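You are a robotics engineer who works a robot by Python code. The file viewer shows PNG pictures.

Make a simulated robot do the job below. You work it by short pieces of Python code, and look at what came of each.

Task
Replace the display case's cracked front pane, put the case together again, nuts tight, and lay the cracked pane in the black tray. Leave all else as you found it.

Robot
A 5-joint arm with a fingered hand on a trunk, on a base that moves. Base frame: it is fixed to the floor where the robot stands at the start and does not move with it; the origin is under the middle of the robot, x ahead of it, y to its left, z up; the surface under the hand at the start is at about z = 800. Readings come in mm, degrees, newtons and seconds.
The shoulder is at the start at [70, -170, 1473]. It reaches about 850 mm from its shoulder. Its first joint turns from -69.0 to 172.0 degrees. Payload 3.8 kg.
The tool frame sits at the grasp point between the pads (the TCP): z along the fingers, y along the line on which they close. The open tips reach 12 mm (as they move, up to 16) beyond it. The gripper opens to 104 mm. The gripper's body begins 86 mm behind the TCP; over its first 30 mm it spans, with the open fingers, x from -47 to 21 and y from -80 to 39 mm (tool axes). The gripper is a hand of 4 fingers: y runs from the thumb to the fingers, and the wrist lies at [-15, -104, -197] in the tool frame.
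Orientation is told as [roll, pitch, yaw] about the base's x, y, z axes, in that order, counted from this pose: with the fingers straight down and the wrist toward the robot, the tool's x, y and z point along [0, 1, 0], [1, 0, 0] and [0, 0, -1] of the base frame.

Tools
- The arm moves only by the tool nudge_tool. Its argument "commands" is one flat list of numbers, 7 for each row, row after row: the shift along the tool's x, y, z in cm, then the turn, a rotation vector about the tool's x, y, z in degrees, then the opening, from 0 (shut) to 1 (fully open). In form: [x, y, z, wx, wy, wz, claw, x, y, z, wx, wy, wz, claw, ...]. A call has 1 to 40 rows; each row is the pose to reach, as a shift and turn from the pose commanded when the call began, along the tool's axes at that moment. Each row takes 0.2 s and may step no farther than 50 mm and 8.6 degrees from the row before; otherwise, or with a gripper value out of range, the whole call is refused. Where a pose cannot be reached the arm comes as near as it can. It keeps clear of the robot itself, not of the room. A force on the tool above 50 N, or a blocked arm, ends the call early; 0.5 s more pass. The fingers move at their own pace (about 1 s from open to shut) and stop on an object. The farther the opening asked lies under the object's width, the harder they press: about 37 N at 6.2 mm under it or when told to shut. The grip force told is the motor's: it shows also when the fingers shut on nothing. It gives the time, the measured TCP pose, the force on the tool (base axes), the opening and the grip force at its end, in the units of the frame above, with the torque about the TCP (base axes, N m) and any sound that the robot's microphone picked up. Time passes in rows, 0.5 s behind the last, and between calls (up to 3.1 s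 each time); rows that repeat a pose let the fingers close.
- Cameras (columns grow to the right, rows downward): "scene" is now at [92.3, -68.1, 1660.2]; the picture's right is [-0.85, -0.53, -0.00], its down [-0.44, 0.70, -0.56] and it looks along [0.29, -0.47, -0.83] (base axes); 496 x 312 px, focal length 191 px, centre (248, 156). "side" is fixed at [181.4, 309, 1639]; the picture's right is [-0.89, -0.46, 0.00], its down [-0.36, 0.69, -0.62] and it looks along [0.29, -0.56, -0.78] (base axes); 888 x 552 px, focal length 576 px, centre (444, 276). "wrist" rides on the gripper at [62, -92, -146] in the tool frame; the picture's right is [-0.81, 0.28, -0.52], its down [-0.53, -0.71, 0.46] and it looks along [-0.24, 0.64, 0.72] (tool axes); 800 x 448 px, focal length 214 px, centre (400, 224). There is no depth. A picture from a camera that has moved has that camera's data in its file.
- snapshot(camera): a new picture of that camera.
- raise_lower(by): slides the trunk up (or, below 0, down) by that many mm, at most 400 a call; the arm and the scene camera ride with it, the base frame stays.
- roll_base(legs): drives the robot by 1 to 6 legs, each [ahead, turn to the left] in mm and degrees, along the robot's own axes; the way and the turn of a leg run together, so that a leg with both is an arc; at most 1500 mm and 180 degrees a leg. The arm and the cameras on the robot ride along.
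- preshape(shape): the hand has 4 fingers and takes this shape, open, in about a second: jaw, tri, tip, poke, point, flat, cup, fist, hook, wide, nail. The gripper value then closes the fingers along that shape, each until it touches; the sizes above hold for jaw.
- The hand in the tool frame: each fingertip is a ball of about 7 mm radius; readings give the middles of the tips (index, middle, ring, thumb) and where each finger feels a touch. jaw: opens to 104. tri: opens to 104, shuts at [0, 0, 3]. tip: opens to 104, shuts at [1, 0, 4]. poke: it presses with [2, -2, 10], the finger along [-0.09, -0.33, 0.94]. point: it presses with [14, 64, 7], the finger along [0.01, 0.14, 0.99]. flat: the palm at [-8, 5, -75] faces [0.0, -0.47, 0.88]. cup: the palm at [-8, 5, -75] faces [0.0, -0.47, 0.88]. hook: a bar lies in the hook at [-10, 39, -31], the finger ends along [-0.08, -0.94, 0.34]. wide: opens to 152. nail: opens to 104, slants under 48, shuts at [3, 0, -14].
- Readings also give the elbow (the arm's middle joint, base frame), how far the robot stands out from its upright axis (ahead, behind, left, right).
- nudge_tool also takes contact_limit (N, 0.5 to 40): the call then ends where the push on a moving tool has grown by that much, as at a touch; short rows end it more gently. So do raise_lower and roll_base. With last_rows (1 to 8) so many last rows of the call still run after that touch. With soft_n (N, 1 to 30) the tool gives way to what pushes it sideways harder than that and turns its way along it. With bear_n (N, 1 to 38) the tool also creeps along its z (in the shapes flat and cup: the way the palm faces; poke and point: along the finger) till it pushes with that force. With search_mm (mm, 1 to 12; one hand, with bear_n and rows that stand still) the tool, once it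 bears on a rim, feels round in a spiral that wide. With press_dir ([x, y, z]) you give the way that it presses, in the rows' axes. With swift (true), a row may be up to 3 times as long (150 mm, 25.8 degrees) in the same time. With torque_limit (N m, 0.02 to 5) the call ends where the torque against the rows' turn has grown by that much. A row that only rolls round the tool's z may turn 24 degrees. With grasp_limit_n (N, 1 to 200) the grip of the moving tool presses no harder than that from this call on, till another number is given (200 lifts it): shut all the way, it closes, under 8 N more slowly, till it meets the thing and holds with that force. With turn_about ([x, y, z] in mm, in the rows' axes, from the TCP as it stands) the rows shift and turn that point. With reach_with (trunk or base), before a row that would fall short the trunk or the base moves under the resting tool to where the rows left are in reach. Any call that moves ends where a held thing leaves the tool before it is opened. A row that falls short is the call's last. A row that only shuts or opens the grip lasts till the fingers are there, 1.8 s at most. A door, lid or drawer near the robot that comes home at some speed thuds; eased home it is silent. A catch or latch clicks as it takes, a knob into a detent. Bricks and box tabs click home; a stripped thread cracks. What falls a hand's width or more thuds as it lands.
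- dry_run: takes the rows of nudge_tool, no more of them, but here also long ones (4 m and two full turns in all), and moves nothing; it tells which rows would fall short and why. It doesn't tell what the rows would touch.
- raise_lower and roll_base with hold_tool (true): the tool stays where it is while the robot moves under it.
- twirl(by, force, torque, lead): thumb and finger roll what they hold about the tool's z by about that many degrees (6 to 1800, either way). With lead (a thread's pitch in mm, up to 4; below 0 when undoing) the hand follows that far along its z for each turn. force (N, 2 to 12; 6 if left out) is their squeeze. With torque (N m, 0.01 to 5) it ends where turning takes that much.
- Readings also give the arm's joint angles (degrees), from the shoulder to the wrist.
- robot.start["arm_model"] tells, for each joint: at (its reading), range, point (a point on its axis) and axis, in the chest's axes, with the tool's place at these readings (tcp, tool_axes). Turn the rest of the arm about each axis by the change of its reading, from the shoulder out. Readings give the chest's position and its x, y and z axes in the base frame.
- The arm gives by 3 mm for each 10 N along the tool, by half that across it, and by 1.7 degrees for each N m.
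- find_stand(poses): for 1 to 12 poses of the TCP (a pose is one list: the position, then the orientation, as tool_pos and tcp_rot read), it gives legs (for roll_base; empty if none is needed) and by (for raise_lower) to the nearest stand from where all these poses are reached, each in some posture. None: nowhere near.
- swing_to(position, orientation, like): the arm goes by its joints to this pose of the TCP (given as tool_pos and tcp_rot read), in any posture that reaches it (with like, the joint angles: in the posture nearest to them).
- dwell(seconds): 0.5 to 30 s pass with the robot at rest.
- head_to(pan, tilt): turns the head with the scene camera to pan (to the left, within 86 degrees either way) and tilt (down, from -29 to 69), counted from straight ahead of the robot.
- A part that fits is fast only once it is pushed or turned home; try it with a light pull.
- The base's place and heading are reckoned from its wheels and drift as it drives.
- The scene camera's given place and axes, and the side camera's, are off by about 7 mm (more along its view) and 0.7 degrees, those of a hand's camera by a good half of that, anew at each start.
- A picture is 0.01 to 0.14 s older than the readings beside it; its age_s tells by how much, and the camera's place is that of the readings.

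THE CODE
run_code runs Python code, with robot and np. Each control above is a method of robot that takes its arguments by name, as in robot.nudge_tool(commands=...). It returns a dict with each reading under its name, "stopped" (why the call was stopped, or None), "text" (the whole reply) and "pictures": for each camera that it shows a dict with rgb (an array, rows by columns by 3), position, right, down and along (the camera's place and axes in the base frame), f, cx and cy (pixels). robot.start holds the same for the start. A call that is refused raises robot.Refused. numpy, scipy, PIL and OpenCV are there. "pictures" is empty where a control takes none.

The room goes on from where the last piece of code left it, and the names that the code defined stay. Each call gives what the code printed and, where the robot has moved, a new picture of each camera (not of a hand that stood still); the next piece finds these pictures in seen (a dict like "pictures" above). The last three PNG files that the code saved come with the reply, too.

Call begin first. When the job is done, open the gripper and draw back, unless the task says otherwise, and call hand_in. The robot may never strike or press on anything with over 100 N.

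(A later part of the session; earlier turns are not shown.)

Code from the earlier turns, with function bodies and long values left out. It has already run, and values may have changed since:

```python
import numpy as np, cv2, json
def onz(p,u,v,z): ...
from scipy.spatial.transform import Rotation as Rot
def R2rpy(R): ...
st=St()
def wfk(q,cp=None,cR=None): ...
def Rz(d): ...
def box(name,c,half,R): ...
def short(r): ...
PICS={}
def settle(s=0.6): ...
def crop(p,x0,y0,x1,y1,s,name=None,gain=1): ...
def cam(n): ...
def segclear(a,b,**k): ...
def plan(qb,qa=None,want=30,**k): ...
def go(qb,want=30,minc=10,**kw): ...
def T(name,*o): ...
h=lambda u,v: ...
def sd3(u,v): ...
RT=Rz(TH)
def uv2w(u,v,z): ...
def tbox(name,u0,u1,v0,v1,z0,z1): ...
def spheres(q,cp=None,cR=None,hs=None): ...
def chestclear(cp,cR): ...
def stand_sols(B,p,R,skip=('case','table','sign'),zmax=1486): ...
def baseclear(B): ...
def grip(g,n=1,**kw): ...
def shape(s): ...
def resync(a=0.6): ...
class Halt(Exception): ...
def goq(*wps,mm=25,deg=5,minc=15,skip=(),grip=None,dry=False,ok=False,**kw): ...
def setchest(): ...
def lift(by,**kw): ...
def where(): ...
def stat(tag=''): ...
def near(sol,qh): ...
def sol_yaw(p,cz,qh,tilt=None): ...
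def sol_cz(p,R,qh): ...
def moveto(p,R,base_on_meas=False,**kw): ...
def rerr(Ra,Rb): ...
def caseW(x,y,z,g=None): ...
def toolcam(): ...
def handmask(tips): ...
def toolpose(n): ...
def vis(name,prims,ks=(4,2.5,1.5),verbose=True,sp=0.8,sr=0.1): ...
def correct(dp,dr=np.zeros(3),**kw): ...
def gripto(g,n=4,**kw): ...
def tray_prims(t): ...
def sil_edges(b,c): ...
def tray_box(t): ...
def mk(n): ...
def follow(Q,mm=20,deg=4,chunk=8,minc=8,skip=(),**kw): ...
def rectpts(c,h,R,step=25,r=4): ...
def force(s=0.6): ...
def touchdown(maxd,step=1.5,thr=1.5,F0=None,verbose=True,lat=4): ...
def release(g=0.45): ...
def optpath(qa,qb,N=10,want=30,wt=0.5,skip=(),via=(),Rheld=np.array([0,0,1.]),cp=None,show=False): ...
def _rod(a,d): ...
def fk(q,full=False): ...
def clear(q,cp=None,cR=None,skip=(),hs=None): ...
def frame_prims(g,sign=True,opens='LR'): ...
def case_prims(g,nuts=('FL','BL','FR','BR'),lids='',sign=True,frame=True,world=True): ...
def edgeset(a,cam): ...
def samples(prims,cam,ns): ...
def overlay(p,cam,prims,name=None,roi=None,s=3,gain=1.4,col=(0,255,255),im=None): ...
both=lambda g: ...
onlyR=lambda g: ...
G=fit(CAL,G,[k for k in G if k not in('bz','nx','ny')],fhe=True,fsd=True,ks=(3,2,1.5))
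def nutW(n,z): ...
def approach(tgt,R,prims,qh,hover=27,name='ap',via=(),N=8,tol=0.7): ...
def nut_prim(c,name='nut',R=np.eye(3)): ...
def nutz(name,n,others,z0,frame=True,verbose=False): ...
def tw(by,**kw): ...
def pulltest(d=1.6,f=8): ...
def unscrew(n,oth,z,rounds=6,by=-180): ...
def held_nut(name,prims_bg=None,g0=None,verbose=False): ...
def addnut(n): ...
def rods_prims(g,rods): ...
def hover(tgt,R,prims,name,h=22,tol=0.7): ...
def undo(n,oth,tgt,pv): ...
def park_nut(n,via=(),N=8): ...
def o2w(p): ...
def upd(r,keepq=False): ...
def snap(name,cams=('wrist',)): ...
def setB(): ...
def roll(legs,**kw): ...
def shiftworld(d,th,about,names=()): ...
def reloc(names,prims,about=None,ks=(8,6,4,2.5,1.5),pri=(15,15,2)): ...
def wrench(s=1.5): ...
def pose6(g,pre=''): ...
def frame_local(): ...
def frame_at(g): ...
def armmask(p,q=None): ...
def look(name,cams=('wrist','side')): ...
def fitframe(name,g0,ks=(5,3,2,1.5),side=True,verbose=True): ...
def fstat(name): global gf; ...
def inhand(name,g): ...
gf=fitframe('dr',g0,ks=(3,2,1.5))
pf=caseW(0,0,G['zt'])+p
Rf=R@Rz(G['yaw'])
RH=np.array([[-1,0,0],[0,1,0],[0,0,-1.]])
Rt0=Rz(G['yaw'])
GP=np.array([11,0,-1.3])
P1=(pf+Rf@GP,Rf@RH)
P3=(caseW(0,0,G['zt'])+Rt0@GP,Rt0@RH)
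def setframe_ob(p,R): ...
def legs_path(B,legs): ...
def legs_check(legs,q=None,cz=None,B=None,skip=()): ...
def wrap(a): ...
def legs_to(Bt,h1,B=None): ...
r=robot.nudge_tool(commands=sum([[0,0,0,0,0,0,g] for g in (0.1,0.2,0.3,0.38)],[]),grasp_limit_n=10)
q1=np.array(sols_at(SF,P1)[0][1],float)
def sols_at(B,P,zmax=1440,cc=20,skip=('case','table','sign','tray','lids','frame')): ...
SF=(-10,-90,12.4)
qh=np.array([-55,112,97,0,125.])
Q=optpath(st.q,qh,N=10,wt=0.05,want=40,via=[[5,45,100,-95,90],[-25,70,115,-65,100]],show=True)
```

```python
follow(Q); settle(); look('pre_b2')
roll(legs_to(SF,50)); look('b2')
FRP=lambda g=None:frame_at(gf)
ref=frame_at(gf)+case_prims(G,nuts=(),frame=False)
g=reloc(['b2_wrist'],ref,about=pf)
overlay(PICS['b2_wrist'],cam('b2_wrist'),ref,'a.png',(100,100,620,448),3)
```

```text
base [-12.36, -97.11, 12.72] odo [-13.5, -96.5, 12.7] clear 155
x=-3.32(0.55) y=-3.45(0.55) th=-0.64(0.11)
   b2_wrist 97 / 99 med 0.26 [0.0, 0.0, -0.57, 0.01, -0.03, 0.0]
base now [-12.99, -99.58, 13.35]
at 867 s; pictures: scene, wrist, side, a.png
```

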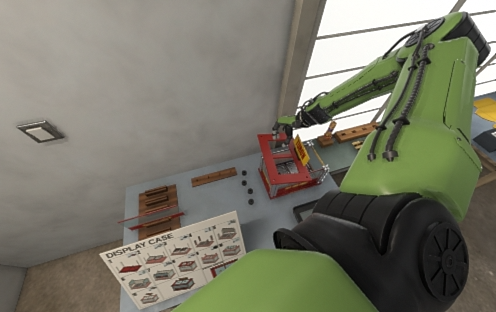

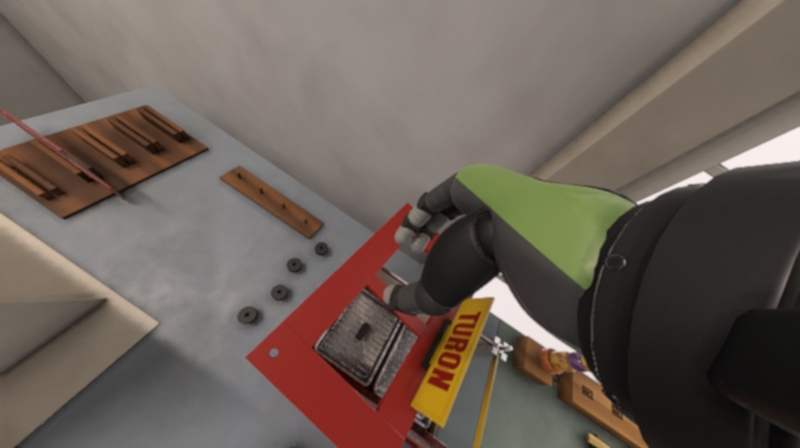

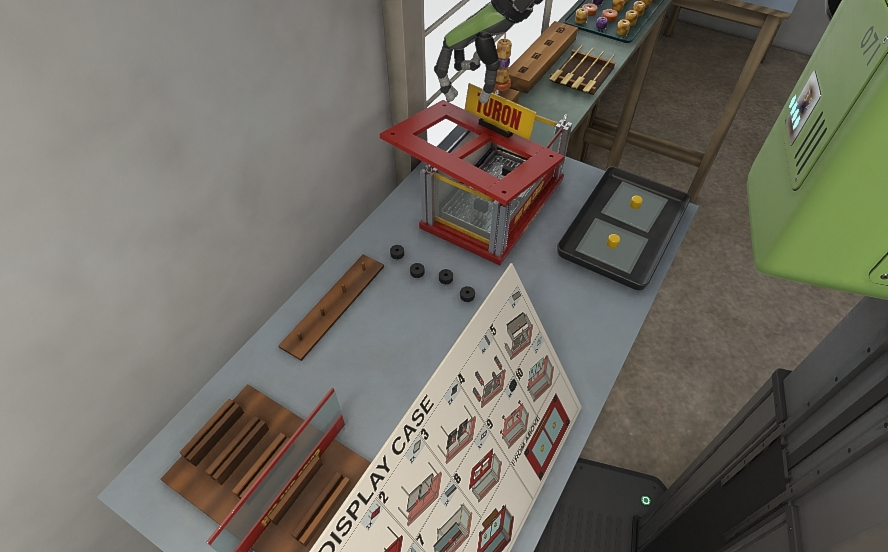

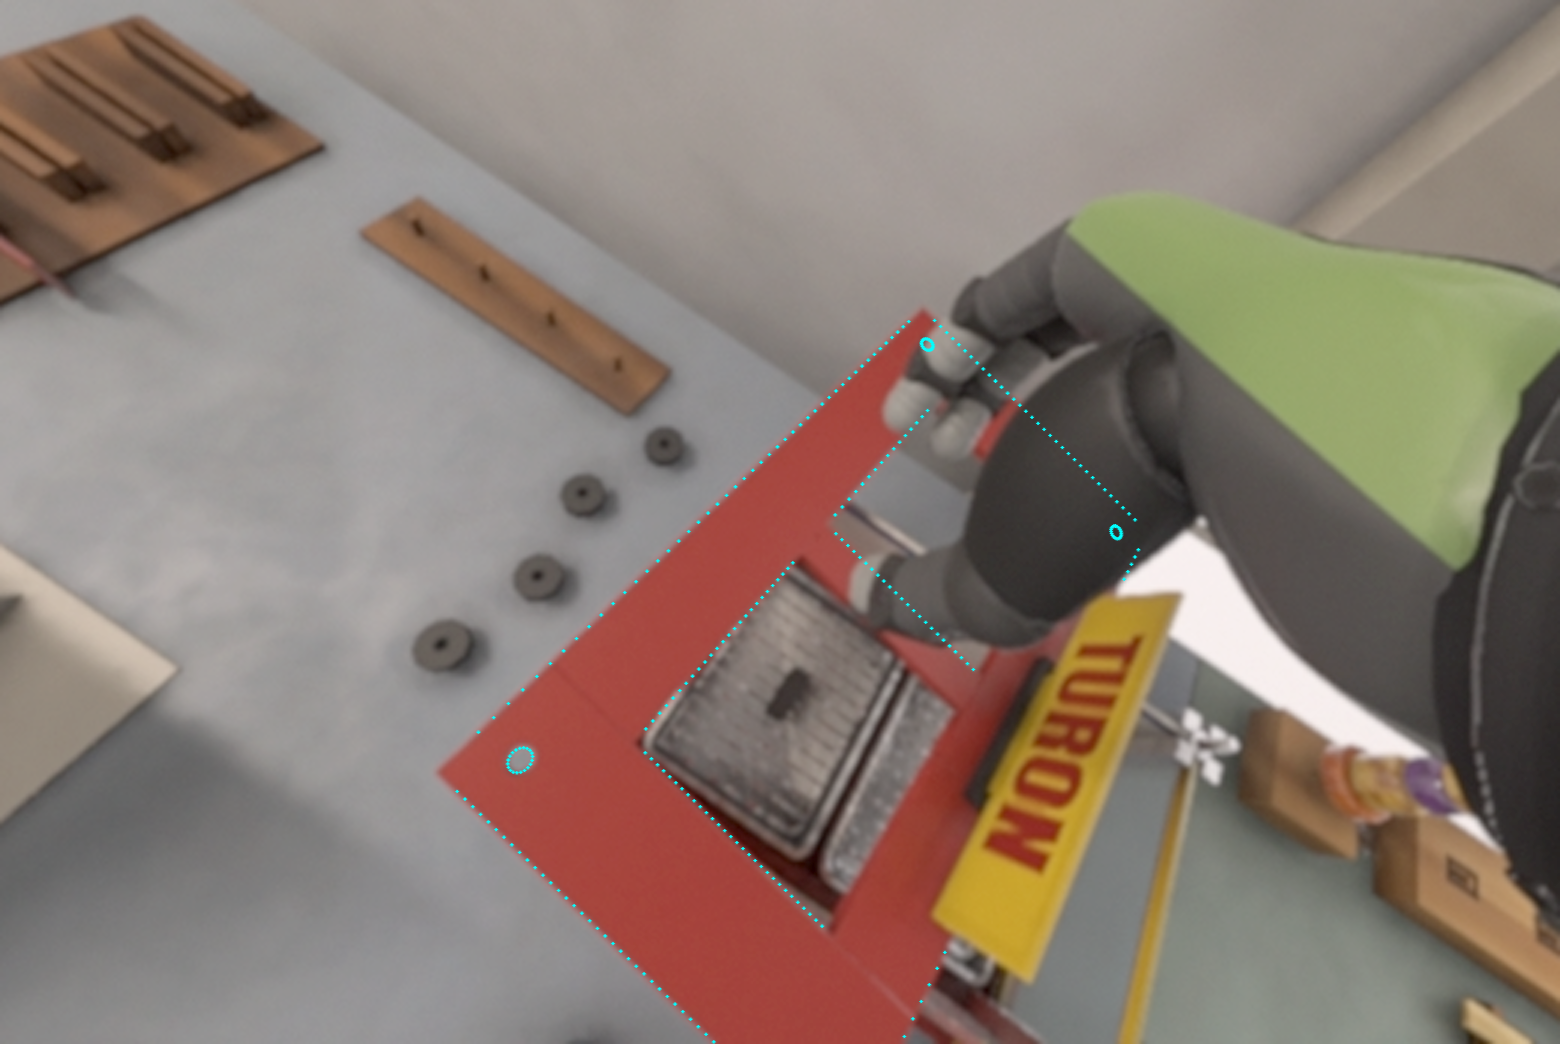

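```python
tgt,Rk=P1
cz,q=sol_cz(tgt,Rk,[-57,109,99,-18,133]); print(cz,q,clear(q,np.array([*st.B[:2],cz]),skip=('case','frame')))
follow(optpath(st.q,q,N=4)); settle()
pv,Rv=hover(tgt,Rk,ref,'fg',h=25,tol=0.5); stat()
r=lift(tgt[2]-pv[2],contact_limit=2); settle(); pv,Rv=vis('fg1',ref); print(tgt-pv,rerr(Rk,Rv))
if abs(tgt[2]-pv[2])>0.6: lift(tgt[2]-pv[2]); settle(); pv,Rv=vis('fg1',ref); print(tgt-pv,rerr(Rk,Rv))
stat()
overlay(PICS['fg1_wrist'],cam('fg1_wrist'),ref,'a.png',(150,150,620,448),3)
```

```text
1373.3607727617991 [-57.1 108.6 100.2 -19.5 133.4] (6.954660485140934, 'sign', 'hand5')
path: rows 12 max tilt 11.1 clear 67.3 ('sign', 'hand1') ends 106.2 67.3
err [  1.3  -1.7 -23.5] [ 0.1 -0.2  0.3] med 0.35 n 116
err [ -0.3   1.6 -23.5] [ 0.  -0.2  0.3] med 0.39 n 116
err [ -0.9   0.6 -23.1] [-0.  -0.   0.2] med 0.20 n 118
 t 876.4 pos [ 520.9 -463.1  993.3] rot [7.6, 1.0, -12.4] F [0.07, 0.37, 0.03] M [0.01, 0.02, 0.02] w 37.4 gf 0.0 | cmd [ 521.5 -463.5  994.4] [  7.5   0.9 -11.5] dq [ 0.  -0.2 -0.1  0.1 -0. ] cz 1397.3/1399.0 []

   fg1_wrist 109 / 125 med 0.29 [0.41, 0.88, 0.32, -0.04, 0.04, -0.15]
[-0.2  1.1 -1.3] [ 0.  -0.5  0.3]

   fg1_wrist 109 / 124 med 0.30 [-0.4, 0.76, -0.51, -0.04, 0.07, -0.15]
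[-0.4  1.   0.6] [ 0.  -0.3  0.3]
 t 880.2 pos [ 521.1 -464.9  970. ] rot [7.5, 1.1, -12.4] F [0.08, 0.16, -0.12] M [0.01, 0.03, -0.01] w 37.4 gf 0.0 | cmd [ 521.5 -463.5  970. ] [  7.5   0.9 -11.5] dq [-0.2  0.1 -0.3  0.2  0.3] cz 1373.0/1374.1 []
at 880 s; pictures: scene, wrist, side, a.png
```

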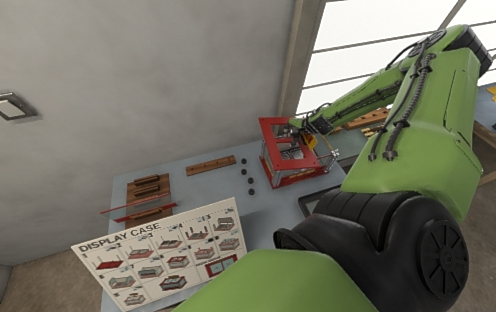

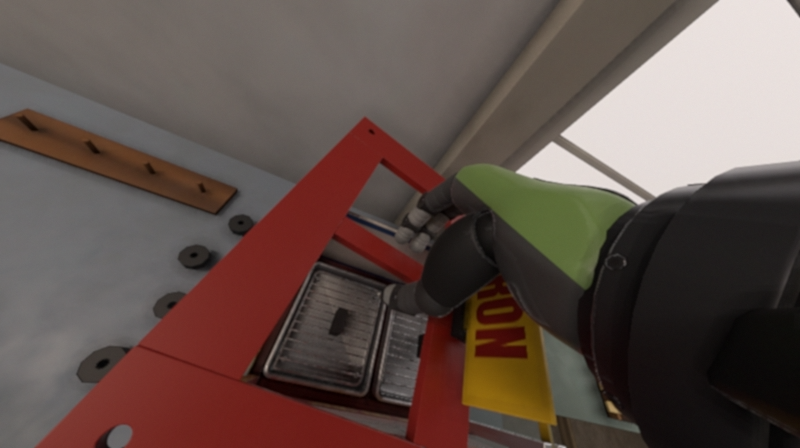

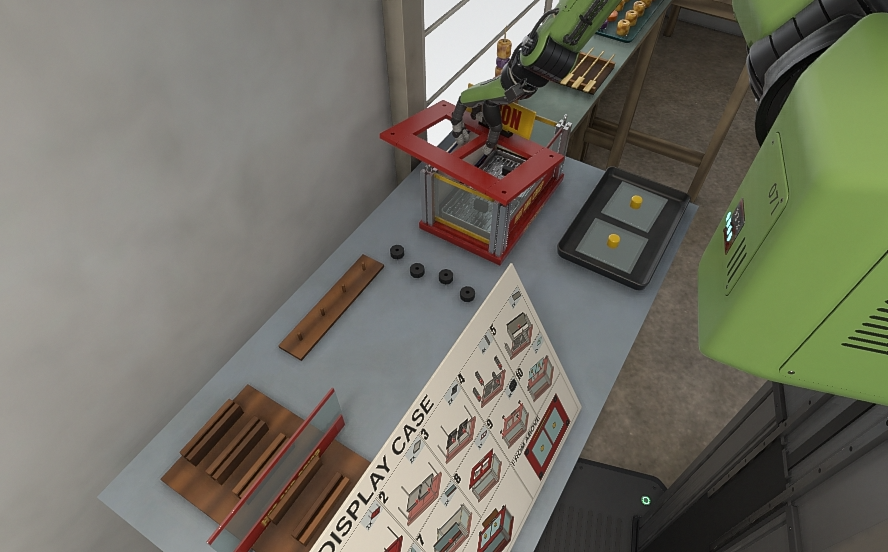

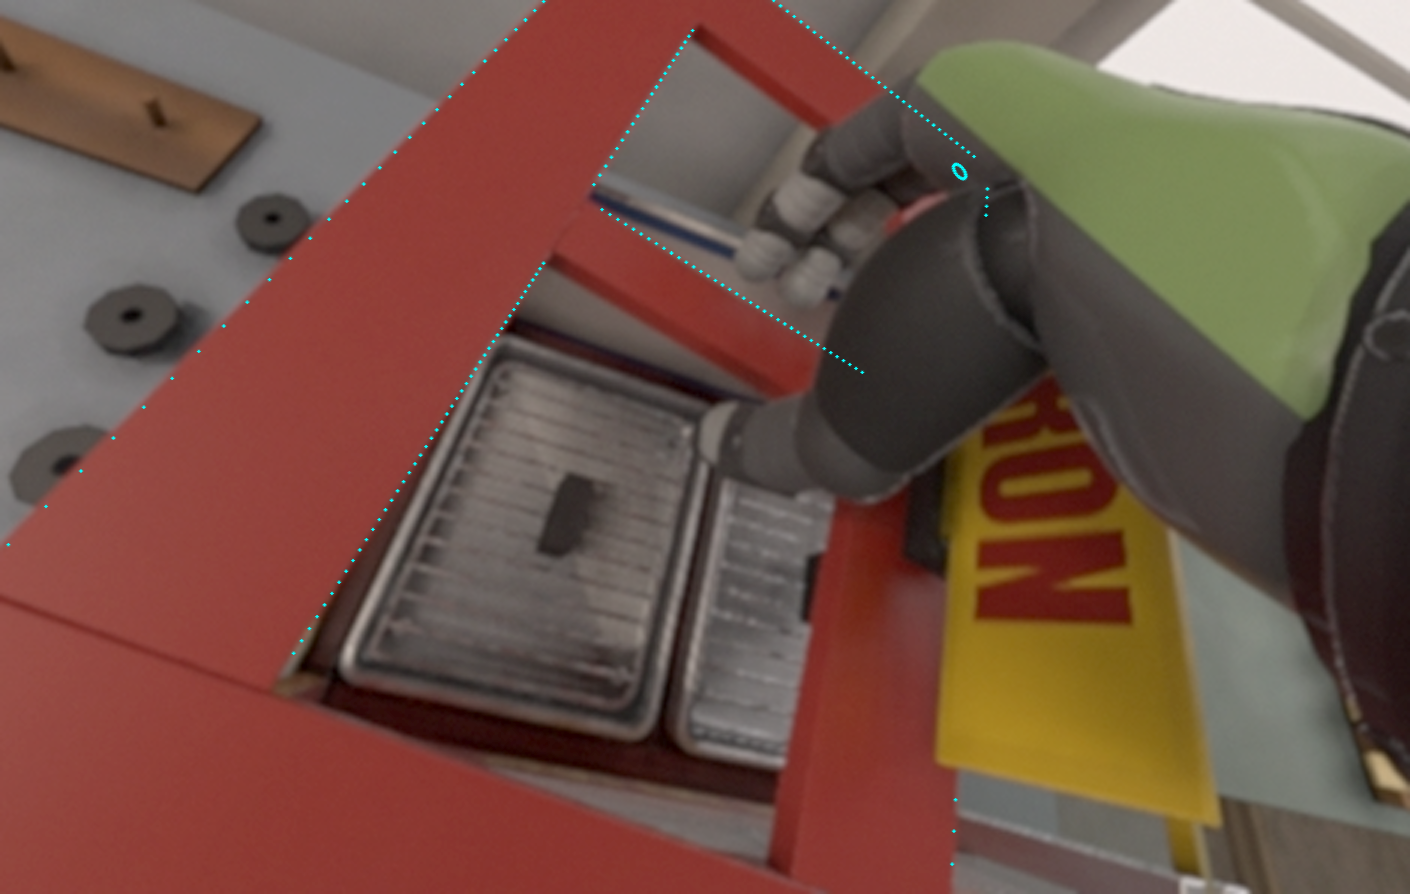

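```python
import inspect
look('c0',('wrist','side','scene'))
stat()
print(st.r['text'])
crop(PICS['c0_side'],300,100,800,450,2,'a.png')
crop(PICS['c0_wrist'],0,0,800,448,1.5,'b.png')
print(pf,R2rpy(Rf) if 'Rf' in globals() else None, gf, GP, RH)
```

```text
t 880.2 pos [ 521.1 -464.9  970. ] rot [7.5, 1.1, -12.4] F [0.08, 0.16, -0.12] M [0.01, 0.03, -0.01] w 37.4 gf 0.0 | cmd [ 521.5 -463.5  970. ] [  7.5   0.9 -11.5] dq [-0.2  0.1 -0.3  0.2  0.3] cz 1373.0/1374.1 []
time_s: 880.2
tool_pos: [517.4, -468.5, 970.0]
tcp_rot: [7.5, 1.1, -12.4]
contact_force: [0.0, -0.1, 0.0]
mean force: [0.08, 0.16, -0.12]
moment: [0.01, 0.03, -0.01]
width: 37.4
grasp_force: 0.0
shape: tri
fingertips: [[9.1, 25.8, 4.4], [-7.7, 26.5, 3.9], [-24.9, -7.5, -54.6], [0.7, -26.5, 2.5]]
joint angles: [-57.4, 109.0, 0.0, 99.7, 0.0, -19.1, 133.9]
elbow: [269.4, -534.5, 1408.2]
trunk travel left (down, up): [-826.0, 114.0]
robot x, y, heading: [-13.6, -96.5, 12.7]
stands out: [492.0, 272.0, 309.0, 559.0]
chest position: [-13.2, -95.7, 1374.1]
chest axes: [[0.9759, 0.2183, 0.0], [-0.2183, 0.9759, 0.0003], [0.0001, -0.0003, 1.0]]
head pan, tilt: [-35.0, 54.9]
[ 522.7 -452.3  972.9] [-172.5    0.8  -11.4] {'x': 37.038150265558556, 'y': 44.43117272815549, 'z': 11.028628095687091, 'rx': 6.205349097980033, 'ry': 5.893993736230172, 'rz': -97.12807319969545} [11.   0.  -1.3] [[-1.  0.  0.]
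 [ 0.  1.  0.]
 [ 0.  0. -1.]]
at 880 s; pictures: a.png, b.png
```

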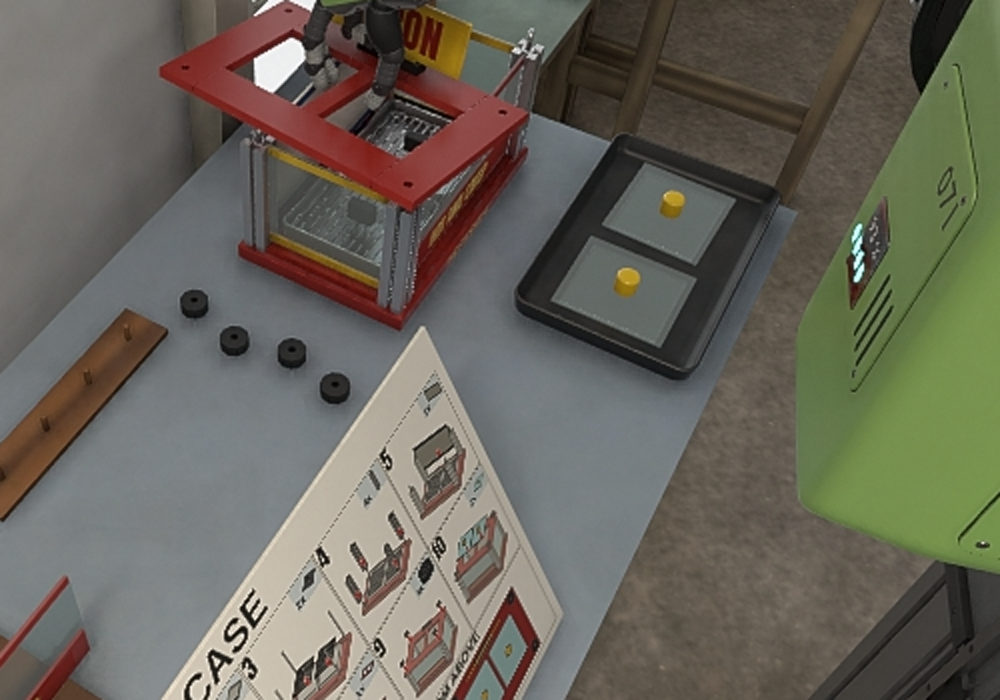

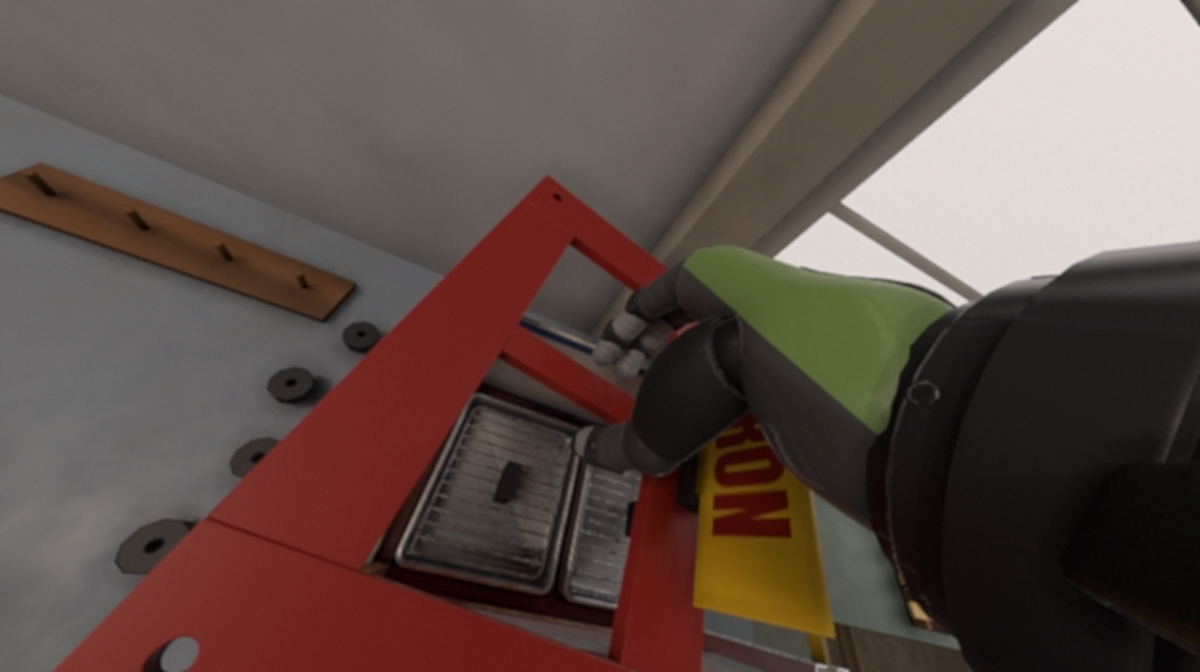

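```python
def fs(tag=''):
    r=st.r; print(tag,'t',r['time_s'],'z',round(st.p[2],1),'F',r.get('mean force',r['contact_force']),'M',r['moment'],'w',r['width'],'gf',r['grasp_force'],'tips',r['fingertips'],[s for s in short(r) if 'mean' not in s])
F00=force(); print(F00)
gripto(0.27,2,grasp_limit_n=10); fs()
grip(0,1,grasp_limit_n=10); fs()
for i in range(3):
    upd(robot.dwell(seconds=2),True); fs()
print(st.r['text'])
look('c1')
crop(PICS['c1_side'],350,80,600,280,4,'a.png')
crop(PICS['c1_wrist'],300,150,560,350,4,'b.png')
```

```text
[-0.1  0.1  0.2]
 t 881.9 z 970.0 F [-0.13, 0.0, -0.09] M [0.0, -0.01, 0.0] w 25.7 gf 0.1 tips [[8.8, 21.3, 3.6], [-8.9, 21.0, 4.2], [-24.9, -7.5, -54.6], [0.4, -19.7, 3.1]] []
 t 883.2 z 969.7 F [-0.13, -0.25, 0.26] M [-0.05, -0.01, -0.01] w 11.7 gf 10.6 tips [[8.7, 11.7, 4.8], [-9.3, 13.2, 4.2], [-24.8, -7.0, -60.1], [0.4, -15.3, 3.4]] ['touch: [[8.7, 8.6, 4.8], [-8.9, 8.6, 4.1], -, [-0.1, -9.9, 3.3]]']
 t 885.2 z 969.8 F [0.04, 0.29, -0.03] M [-0.02, 0.01, -0.03] w 12.4 gf 9.5 tips [[7.8, 11.3, 5.1], [-9.3, 13.2, 4.2], [-25.5, -5.3, -64.2], [0.4, -15.3, 3.4]] ['touch: [[8.1, 7.5, 5.3], [-9.3, 8.7, 4.1], -, [-0.2, -10.1, 3.3]]']
 t 887.2 z 969.8 F [-0.1, 0.18, -0.02] M [0.02, -0.03, 0.02] w 12.4 gf 10.0 tips [[7.8, 11.3, 5.1], [-9.3, 13.2, 4.2], [-25.5, -5.3, -64.2], [0.4, -15.3, 3.4]] ['touch: [[7.6, 7.9, 5.2], [-9.2, 8.4, 4.1], -, [0.1, -9.4, 3.3]]']
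 t 889.2 z 969.7 F [0.09, -0.02, 0.08] M [0.0, -0.01, -0.02] w 12.6 gf 10.2 tips [[9.2, 12.5, 3.9], [-9.3, 13.2, 4.2], [-25.0, -4.0, -64.4], [0.4, -15.3, 3.4]] ['touch: [[9.1, 7.1, 4.0], [-8.7, 8.1, 4.5], -, [-0.2, -11.0, 3.7]]']
time_s: 889.2
tool_pos: [517.3, -468.7, 969.7]
tcp_rot: [7.5, 1.1, -12.4]
contact_force: [-1.4, 0.7, 0.2]
mean force: [0.09, -0.02, 0.08]
moment: [0.0, -0.01, -0.02]
width: 12.6
grasp_force: 10.2
shape: tri
fingertips: [[9.2, 12.5, 3.9], [-9.3, 13.2, 4.2], [-25.0, -4.0, -64.4], [0.4, -15.3, 3.4]]
touch: [[9.1, 7.1, 4.0], [-8.7, 8.1, 4.5], -, [-0.2, -11.0, 3.7]]
joint angles: [-57.4, 108.9, 0.0, 99.8, 0.0, -19.1, 133.8]
elbow: [269.4, -534.5, 1408.2]
trunk travel left (down, up): [-826.0, 114.0]
robot x, y, heading: [-13.6, -96.5, 12.7]
stands out: [481.0, 272.0, 309.0, 560.0]
chest position: [-12.9, -95.9, 1374.1]
chest axes: [[0.9759, 0.2183, -0.0002], [-0.2183, 0.9759, 0.0006], [0.0004, -0.0005, 1.0]]
head pan, tilt: [-35.0, 54.9]
at 889 s; pictures: scene, wrist, side, a.png, b.png
```

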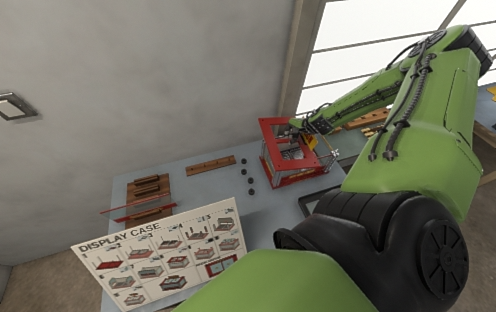

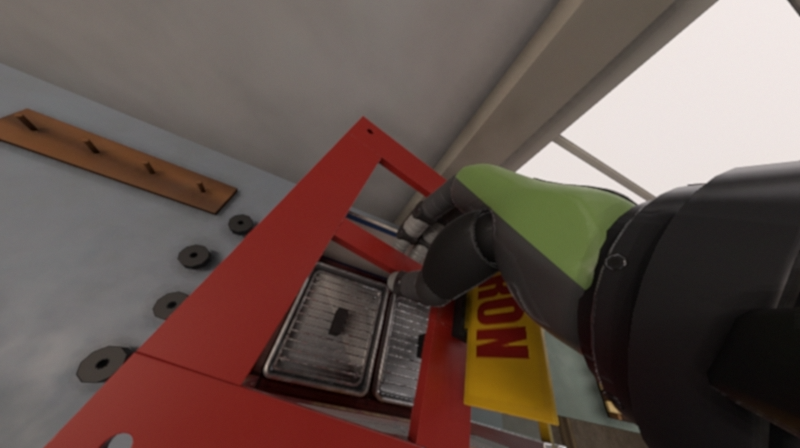

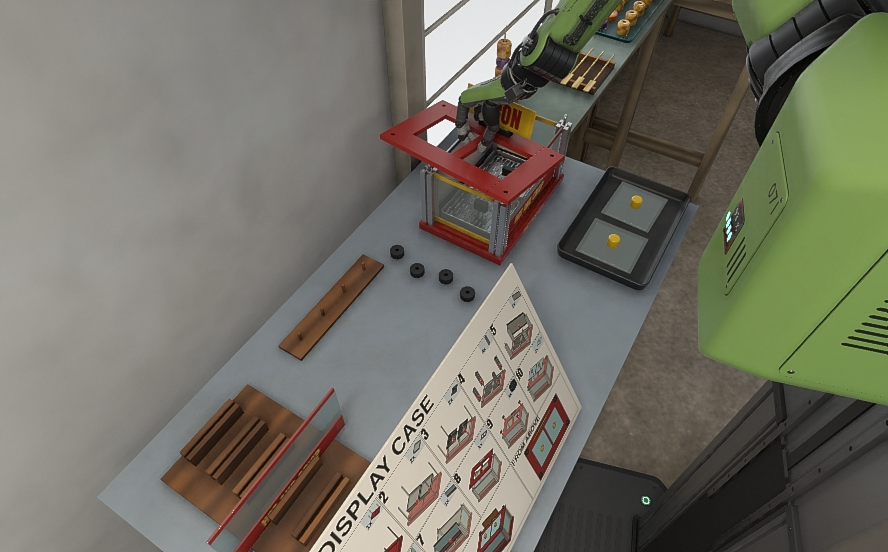

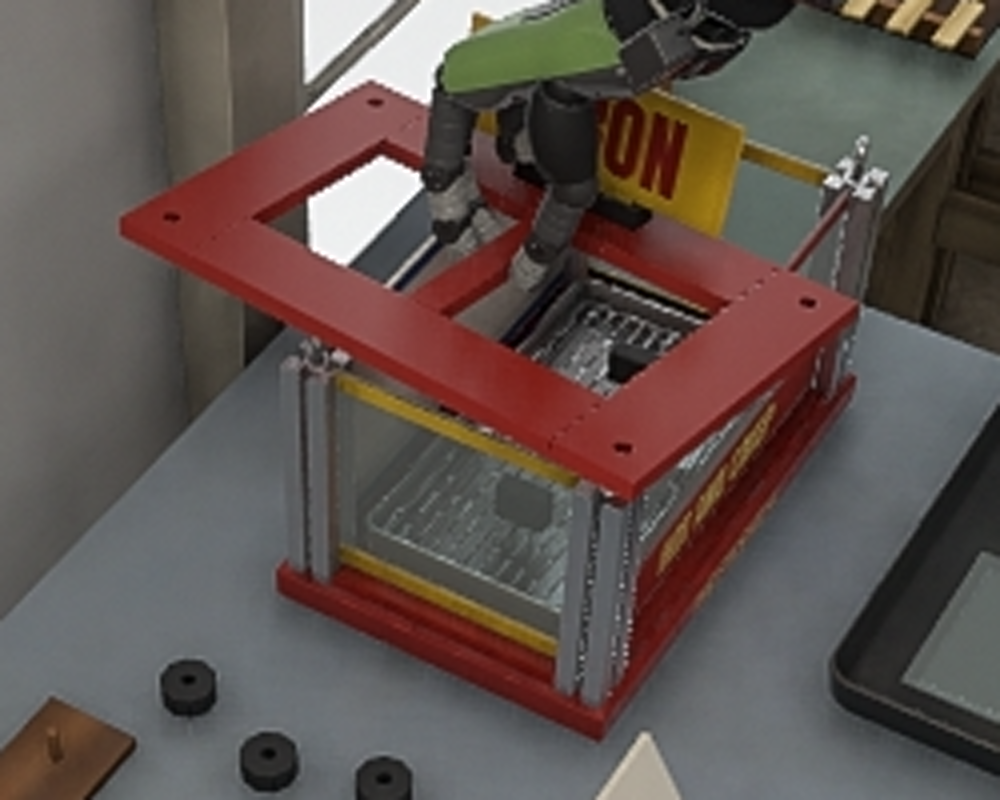

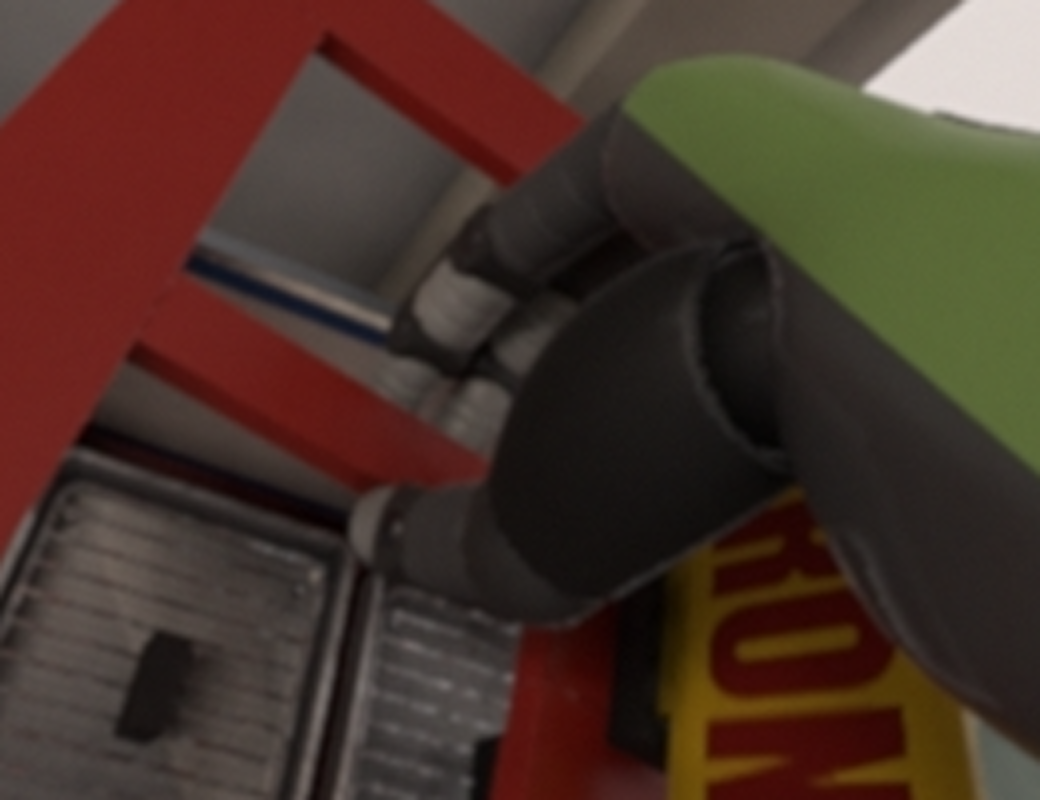

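```python
for i in range(4):
    lift(1.5); upd(robot.dwell(seconds=0.7),True); fs()
for i in range(3):
    upd(robot.dwell(seconds=3),True); fs()
look('c2')
g2=fitframe('c2',gf)
print(g2)
print(inhand('c2',g2 if isinstance(g2,dict) else g2[0]))
```

```text
t 890.4 z 971.3 F [0.03, -0.04, -0.42] M [0.02, -0.04, 0.01] w 12.5 gf 10.1 tips [[8.3, 12.4, 3.8], [-9.3, 13.2, 4.2], [-25.0, -4.0, -64.4], [0.4, -15.3, 3.4]] ['touch: [[9.5, 7.9, 3.9], [-7.9, 6.5, 4.8], -, [0.4, -11.5, 2.7]]']
 t 891.6 z 971.7 F [-0.37, -0.27, -2.52] M [0.02, 0.02, 0.0] w 12.5 gf 10.3 tips [[8.3, 12.4, 3.8], [-9.3, 13.2, 4.2], [-25.0, -4.0, -64.4], [0.4, -15.3, 3.4]] ['touch: [[8.6, 7.0, 3.2], [-8.7, 6.2, 3.7], -, [-0.1, -11.7, 3.5]]']
 t 892.8 z 973.1 F [-0.11, -0.2, -2.46] M [-0.01, -0.01, 0.03] w 12.5 gf 9.9 tips [[8.3, 12.4, 3.8], [-9.3, 13.2, 4.2], [-25.0, -4.0, -64.4], [0.4, -15.3, 3.4]] ['touch: [[8.9, 6.4, 4.0], [-9.0, 7.3, 4.1], -, [0.7, -11.5, 3.4]]']
 t 894.2 z 977.2 F [0.02, -0.08, -2.86] M [0.02, 0.01, 0.01] w 12.5 gf 10.0 tips [[8.3, 12.4, 3.8], [-9.3, 13.2, 4.2], [-25.0, -4.0, -64.4], [0.4, -15.3, 3.4]] ['touch: [[8.8, 6.9, 4.7], [-9.5, 7.3, 4.0], -, [0.0, -11.1, 2.9]]']
 t 897.2 z 977.2 F [0.01, 0.06, -2.58] M [0.06, -0.04, 0.04] w 12.5 gf 10.6 tips [[8.3, 12.4, 3.8], [-9.3, 13.2, 4.2], [-25.0, -4.0, -64.4], [0.4, -15.3, 3.4]] ['touch: [[8.5, 7.3, 4.1], [-9.0, 6.1, 4.2], -, [-0.3, -11.3, 2.8]]']
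 t 900.2 z 977.2 F [0.01, -0.1, -2.57] M [-0.02, 0.02, 0.02] w 10.0 gf 10.6 tips [[9.4, 12.1, 4.5], [-9.3, 13.2, 4.2], [-25.0, -4.0, -64.4], [1.0, -16.1, 2.8]] ['touch: [[8.9, 7.1, 5.7], [-9.0, 7.1, 4.2], -, [1.3, -11.6, 2.9]]']
 t 903.2 z 977.2 F [0.0, 0.02, -2.7] M [0.02, 0.01, 0.0] w 10.0 gf 9.9 tips [[9.4, 12.1, 4.5], [-9.3, 13.2, 4.2], [-25.0, -4.0, -64.4], [1.0, -16.1, 2.8]] ['touch: [[8.7, 6.8, 4.6], [-9.4, 7.5, 4.2], -, [1.0, -11.5, 2.7]]']
x=35.96(0.22) y=44.90(0.35) z=17.25(0.32) rx=8.18(0.09) ry=7.29(0.09) rz=-96.93(0.07)
   c2_wrist 103 / 115 med 0.24 [-0.02, 0.39, -0.56, -0.03, -0.03, -0.09]
   c2_side 148 / 153 med 0.15 
{'x': 35.95769749659088, 'y': 44.89513193163664, 'z': 17.247444972216414, 'rx': 8.17924900084488, 'ry': 7.288370668158871, 'rz': -96.92908646696316}
(array([12.1, -1.1, -1.8]), array([[-1.,  0., -0.],
       [ 0.,  1., -0.],
       [ 0., -0., -1.]]))
at 903 s; pictures: scene, wrist, side
```

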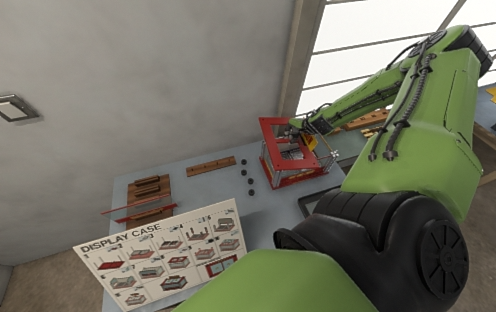

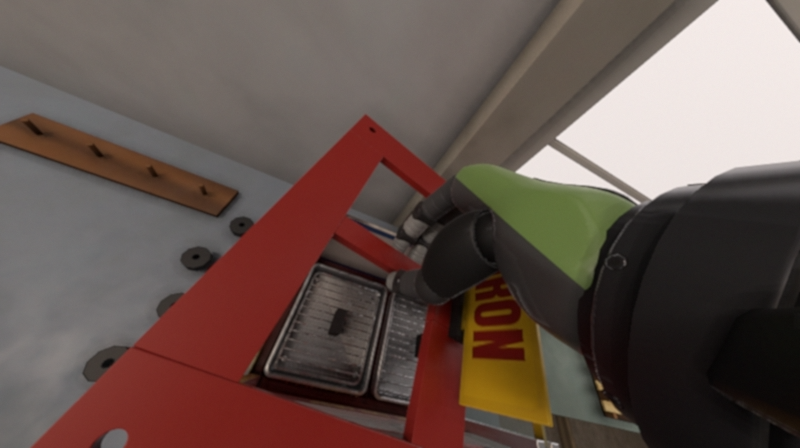

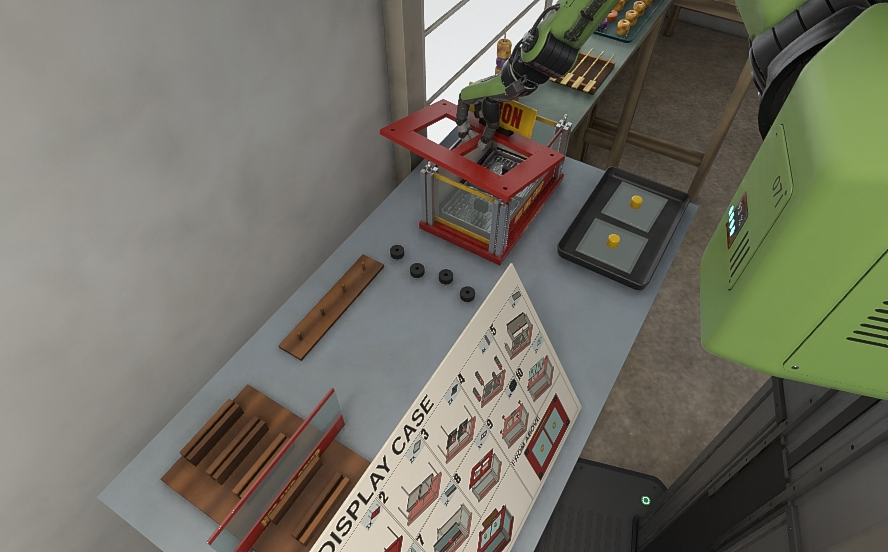

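```python
np.set_printoptions(precision=2,suppress=True)
def ih(name):
    global gcur
    g=fitframe(name,gcur,verbose=False); gcur=g
    p,R=inhand(name,g); print(name,'g',{k:round(v,2) for k,v in g.items()},'| in hand',p,'tilt',np.degrees(Rot.from_matrix(R@RH.T).as_rotvec()),'med',[round(float(np.median(np.abs(st.E[name+s]))),2) for s in ('_wrist','_side')],[len(st.E[name+s]) for s in ('_wrist','_side')]); return p,R
gcur=dict(g2); ih('c2')
for i in range(6):
    upd(robot.dwell(seconds=5),True); fs()
look('c3'); ih('c3')
```

```text
c2 g {'x': 35.93, 'y': 44.95, 'z': 17.3, 'rx': 8.17, 'ry': 7.3, 'rz': -96.95} | in hand [12.15 -1.06 -1.82] tilt [-0.22  2.16 -0.41] med [0.24, 0.16] [103, 148]
 t 908.2 z 977.2 F [0.06, -0.1, -2.68] M [-0.01, 0.0, -0.03] w 10.2 gf 9.8 tips [[9.4, 12.1, 4.5], [-9.3, 13.2, 4.2], [-25.0, -4.0, -64.4], [-0.4, -14.6, 2.5]] ['touch: [[9.4, 7.8, 5.6], [-8.8, 8.4, 4.2], -, [-0.4, -9.9, 2.3]]']
 t 913.2 z 977.2 F [-0.15, -0.07, -2.62] M [-0.01, 0.01, 0.01] w 11.6 gf 10.1 tips [[9.4, 12.1, 4.5], [-8.2, 12.5, 4.9], [-25.0, -4.0, -64.4], [1.0, -16.3, 2.7]] ['touch: [[8.5, 7.4, 4.6], [-7.5, 7.9, 4.3], -, [1.1, -9.8, 3.7]]']
 t 918.2 z 977.2 F [-0.07, 0.0, -2.5] M [0.0, -0.01, 0.01] w 11.5 gf 9.4 tips [[9.4, 12.1, 4.5], [-8.2, 12.5, 4.9], [-25.0, -4.0, -64.4], [1.0, -16.3, 2.7]] ['touch: [[9.2, 7.0, 3.5], [-7.6, 8.0, 3.8], -, [1.0, -10.4, 3.0]]']
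 t 923.2 z 977.2 F [-0.14, -0.02, -2.61] M [0.01, -0.01, -0.03] w 11.5 gf 10.9 tips [[8.5, 12.3, 5.0], [-8.2, 12.6, 3.5], [-25.0, -4.0, -64.4], [1.0, -16.3, 2.7]] ['touch: [[8.9, 6.7, 4.0], [-8.7, 6.6, 4.0], -, [1.0, -10.9, 3.1]]']
 t 928.2 z 977.3 F [-0.02, 0.07, -2.62] M [-0.04, -0.04, -0.02] w 11.4 gf 9.8 tips [[9.1, 12.1, 3.7], [-8.2, 12.6, 3.5], [-25.0, -4.0, -64.4], [1.0, -16.3, 2.7]] ['touch: [[9.2, 6.2, 4.8], [-8.1, 7.8, 4.6], -, [0.9, -11.6, 2.6]]']
 t 933.2 z 977.2 F [0.05, -0.05, -2.52] M [0.0, 0.01, 0.0] w 10.3 gf 10.3 tips [[8.7, 12.2, 5.3], [-8.0, 13.0, 3.5], [-25.0, -4.0, -64.4], [0.6, -15.0, 2.9]] ['touch: [[8.6, 7.9, 5.8], [-8.1, 7.8, 4.0], -, [0.6, -9.8, 3.0]]']
c3 g {'x': 37.05, 'y': 44.9, 'z': 17.01, 'rx': 6.33, 'ry': 9.65, 'rz': -98.52} | in hand [12.28  0.06 -1.65] tilt [2.27 2.1  1.34] med [0.23, 0.14] [109, 146]
at 933 s; pictures: scene, wrist, side
```

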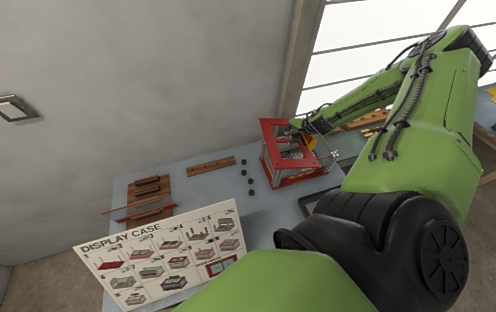

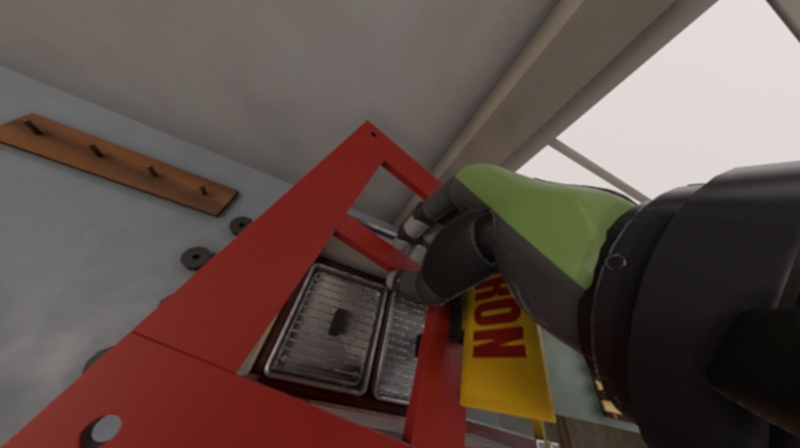

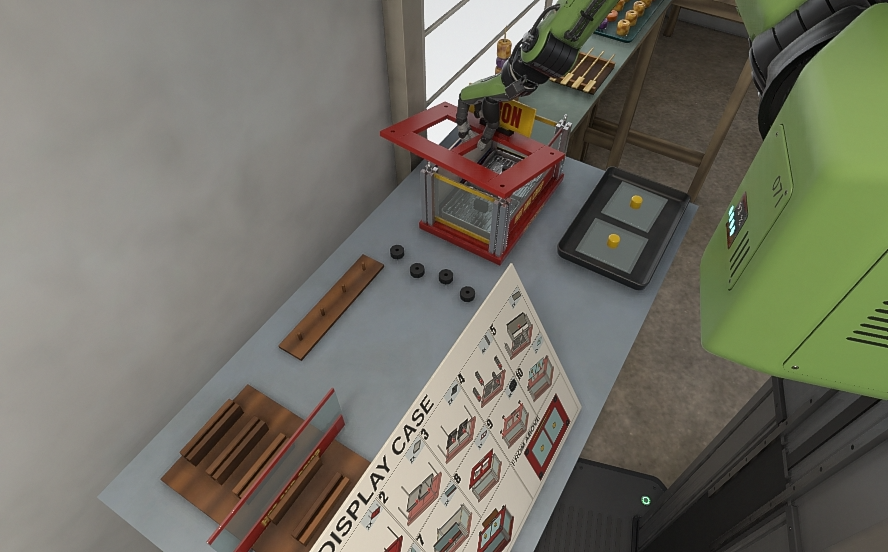

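```python
for i in range(4):
    upd(robot.dwell(seconds=5),True); fs()
    look('c4'); ih('c4')
```

```text
t 938.2 z 977.3 F [-0.03, -0.07, -2.55] M [0.01, 0.0, -0.01] w 10.5 gf 10.2 tips [[10.9, 11.6, 5.2], [-8.0, 13.0, 3.5], [-25.0, -4.0, -64.4], [0.6, -15.0, 2.9]] ['touch: [[10.1, 7.9, 4.4], [-7.4, 7.2, 3.9], -, [0.9, -10.1, 2.9]]']
c4 g {'x': 36.24, 'y': 45.2, 'z': 17.54, 'rx': 7.82, 'ry': 9.51, 'rz': -96.26} | in hand [12.5  -0.68 -2.05] tilt [ 1.56  3.13 -0.9 ] med [0.24, 0.11] [106, 151]
 t 943.2 z 977.3 F [-0.02, -0.07, -2.39] M [-0.06, -0.03, -0.01] w 10.5 gf 10.1 tips [[10.9, 11.6, 5.2], [-8.0, 13.0, 3.5], [-25.0, -4.0, -64.4], [0.6, -15.0, 2.9]] ['touch: [[9.8, 8.1, 3.9], [-8.8, 8.2, 3.4], -, [1.0, -10.2, 3.0]]']
c4 g {'x': 36.23, 'y': 45.2, 'z': 17.55, 'rx': 7.83, 'ry': 9.49, 'rz': -96.25} | in hand [12.47 -0.69 -2.03] tilt [ 1.55  3.12 -0.92] med [0.26, 0.11] [103, 149]
 t 948.2 z 977.3 F [0.04, -0.09, -2.47] M [-0.02, -0.04, -0.02] w 10.4 gf 10.4 tips [[7.9, 13.5, 4.4], [-8.9, 12.2, 4.2], [-25.0, -4.0, -64.4], [0.6, -15.0, 2.9]] ['touch: [[9.3, 8.2, 4.8], [-8.5, 7.1, 4.1], -, [1.4, -10.2, 2.8]]']
c4 g {'x': 37.05, 'y': 43.63, 'z': 16.1, 'rx': 7.23, 'ry': 9.21, 'rz': -98.89} | in hand [10.99  0.37 -0.72] tilt [1.44 2.5  1.68] med [0.4, 0.23] [70, 140]
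 t 953.2 z 977.3 F [-0.11, 0.08, -2.46] M [0.03, -0.03, -0.02] w 10.2 gf 10.1 tips [[9.5, 12.2, 5.4], [-8.9, 12.9, 4.7], [-25.0, -4.0, -64.4], [0.6, -15.0, 2.9]] ['touch: [[8.7, 7.7, 5.4], [-9.0, 7.8, 4.5], -, [1.0, -10.7, 3.4]]']
c4 g {'x': 36.31, 'y': 44.27, 'z': 17.04, 'rx': 7.09, 'ry': 9.46, 'rz': -96.31} | in hand [11.76 -0.45 -1.5 ] tilt [ 1.91  2.56 -0.86] med [0.19, 0.13] [92, 147]
at 953 s; pictures: scene, wrist, side
```

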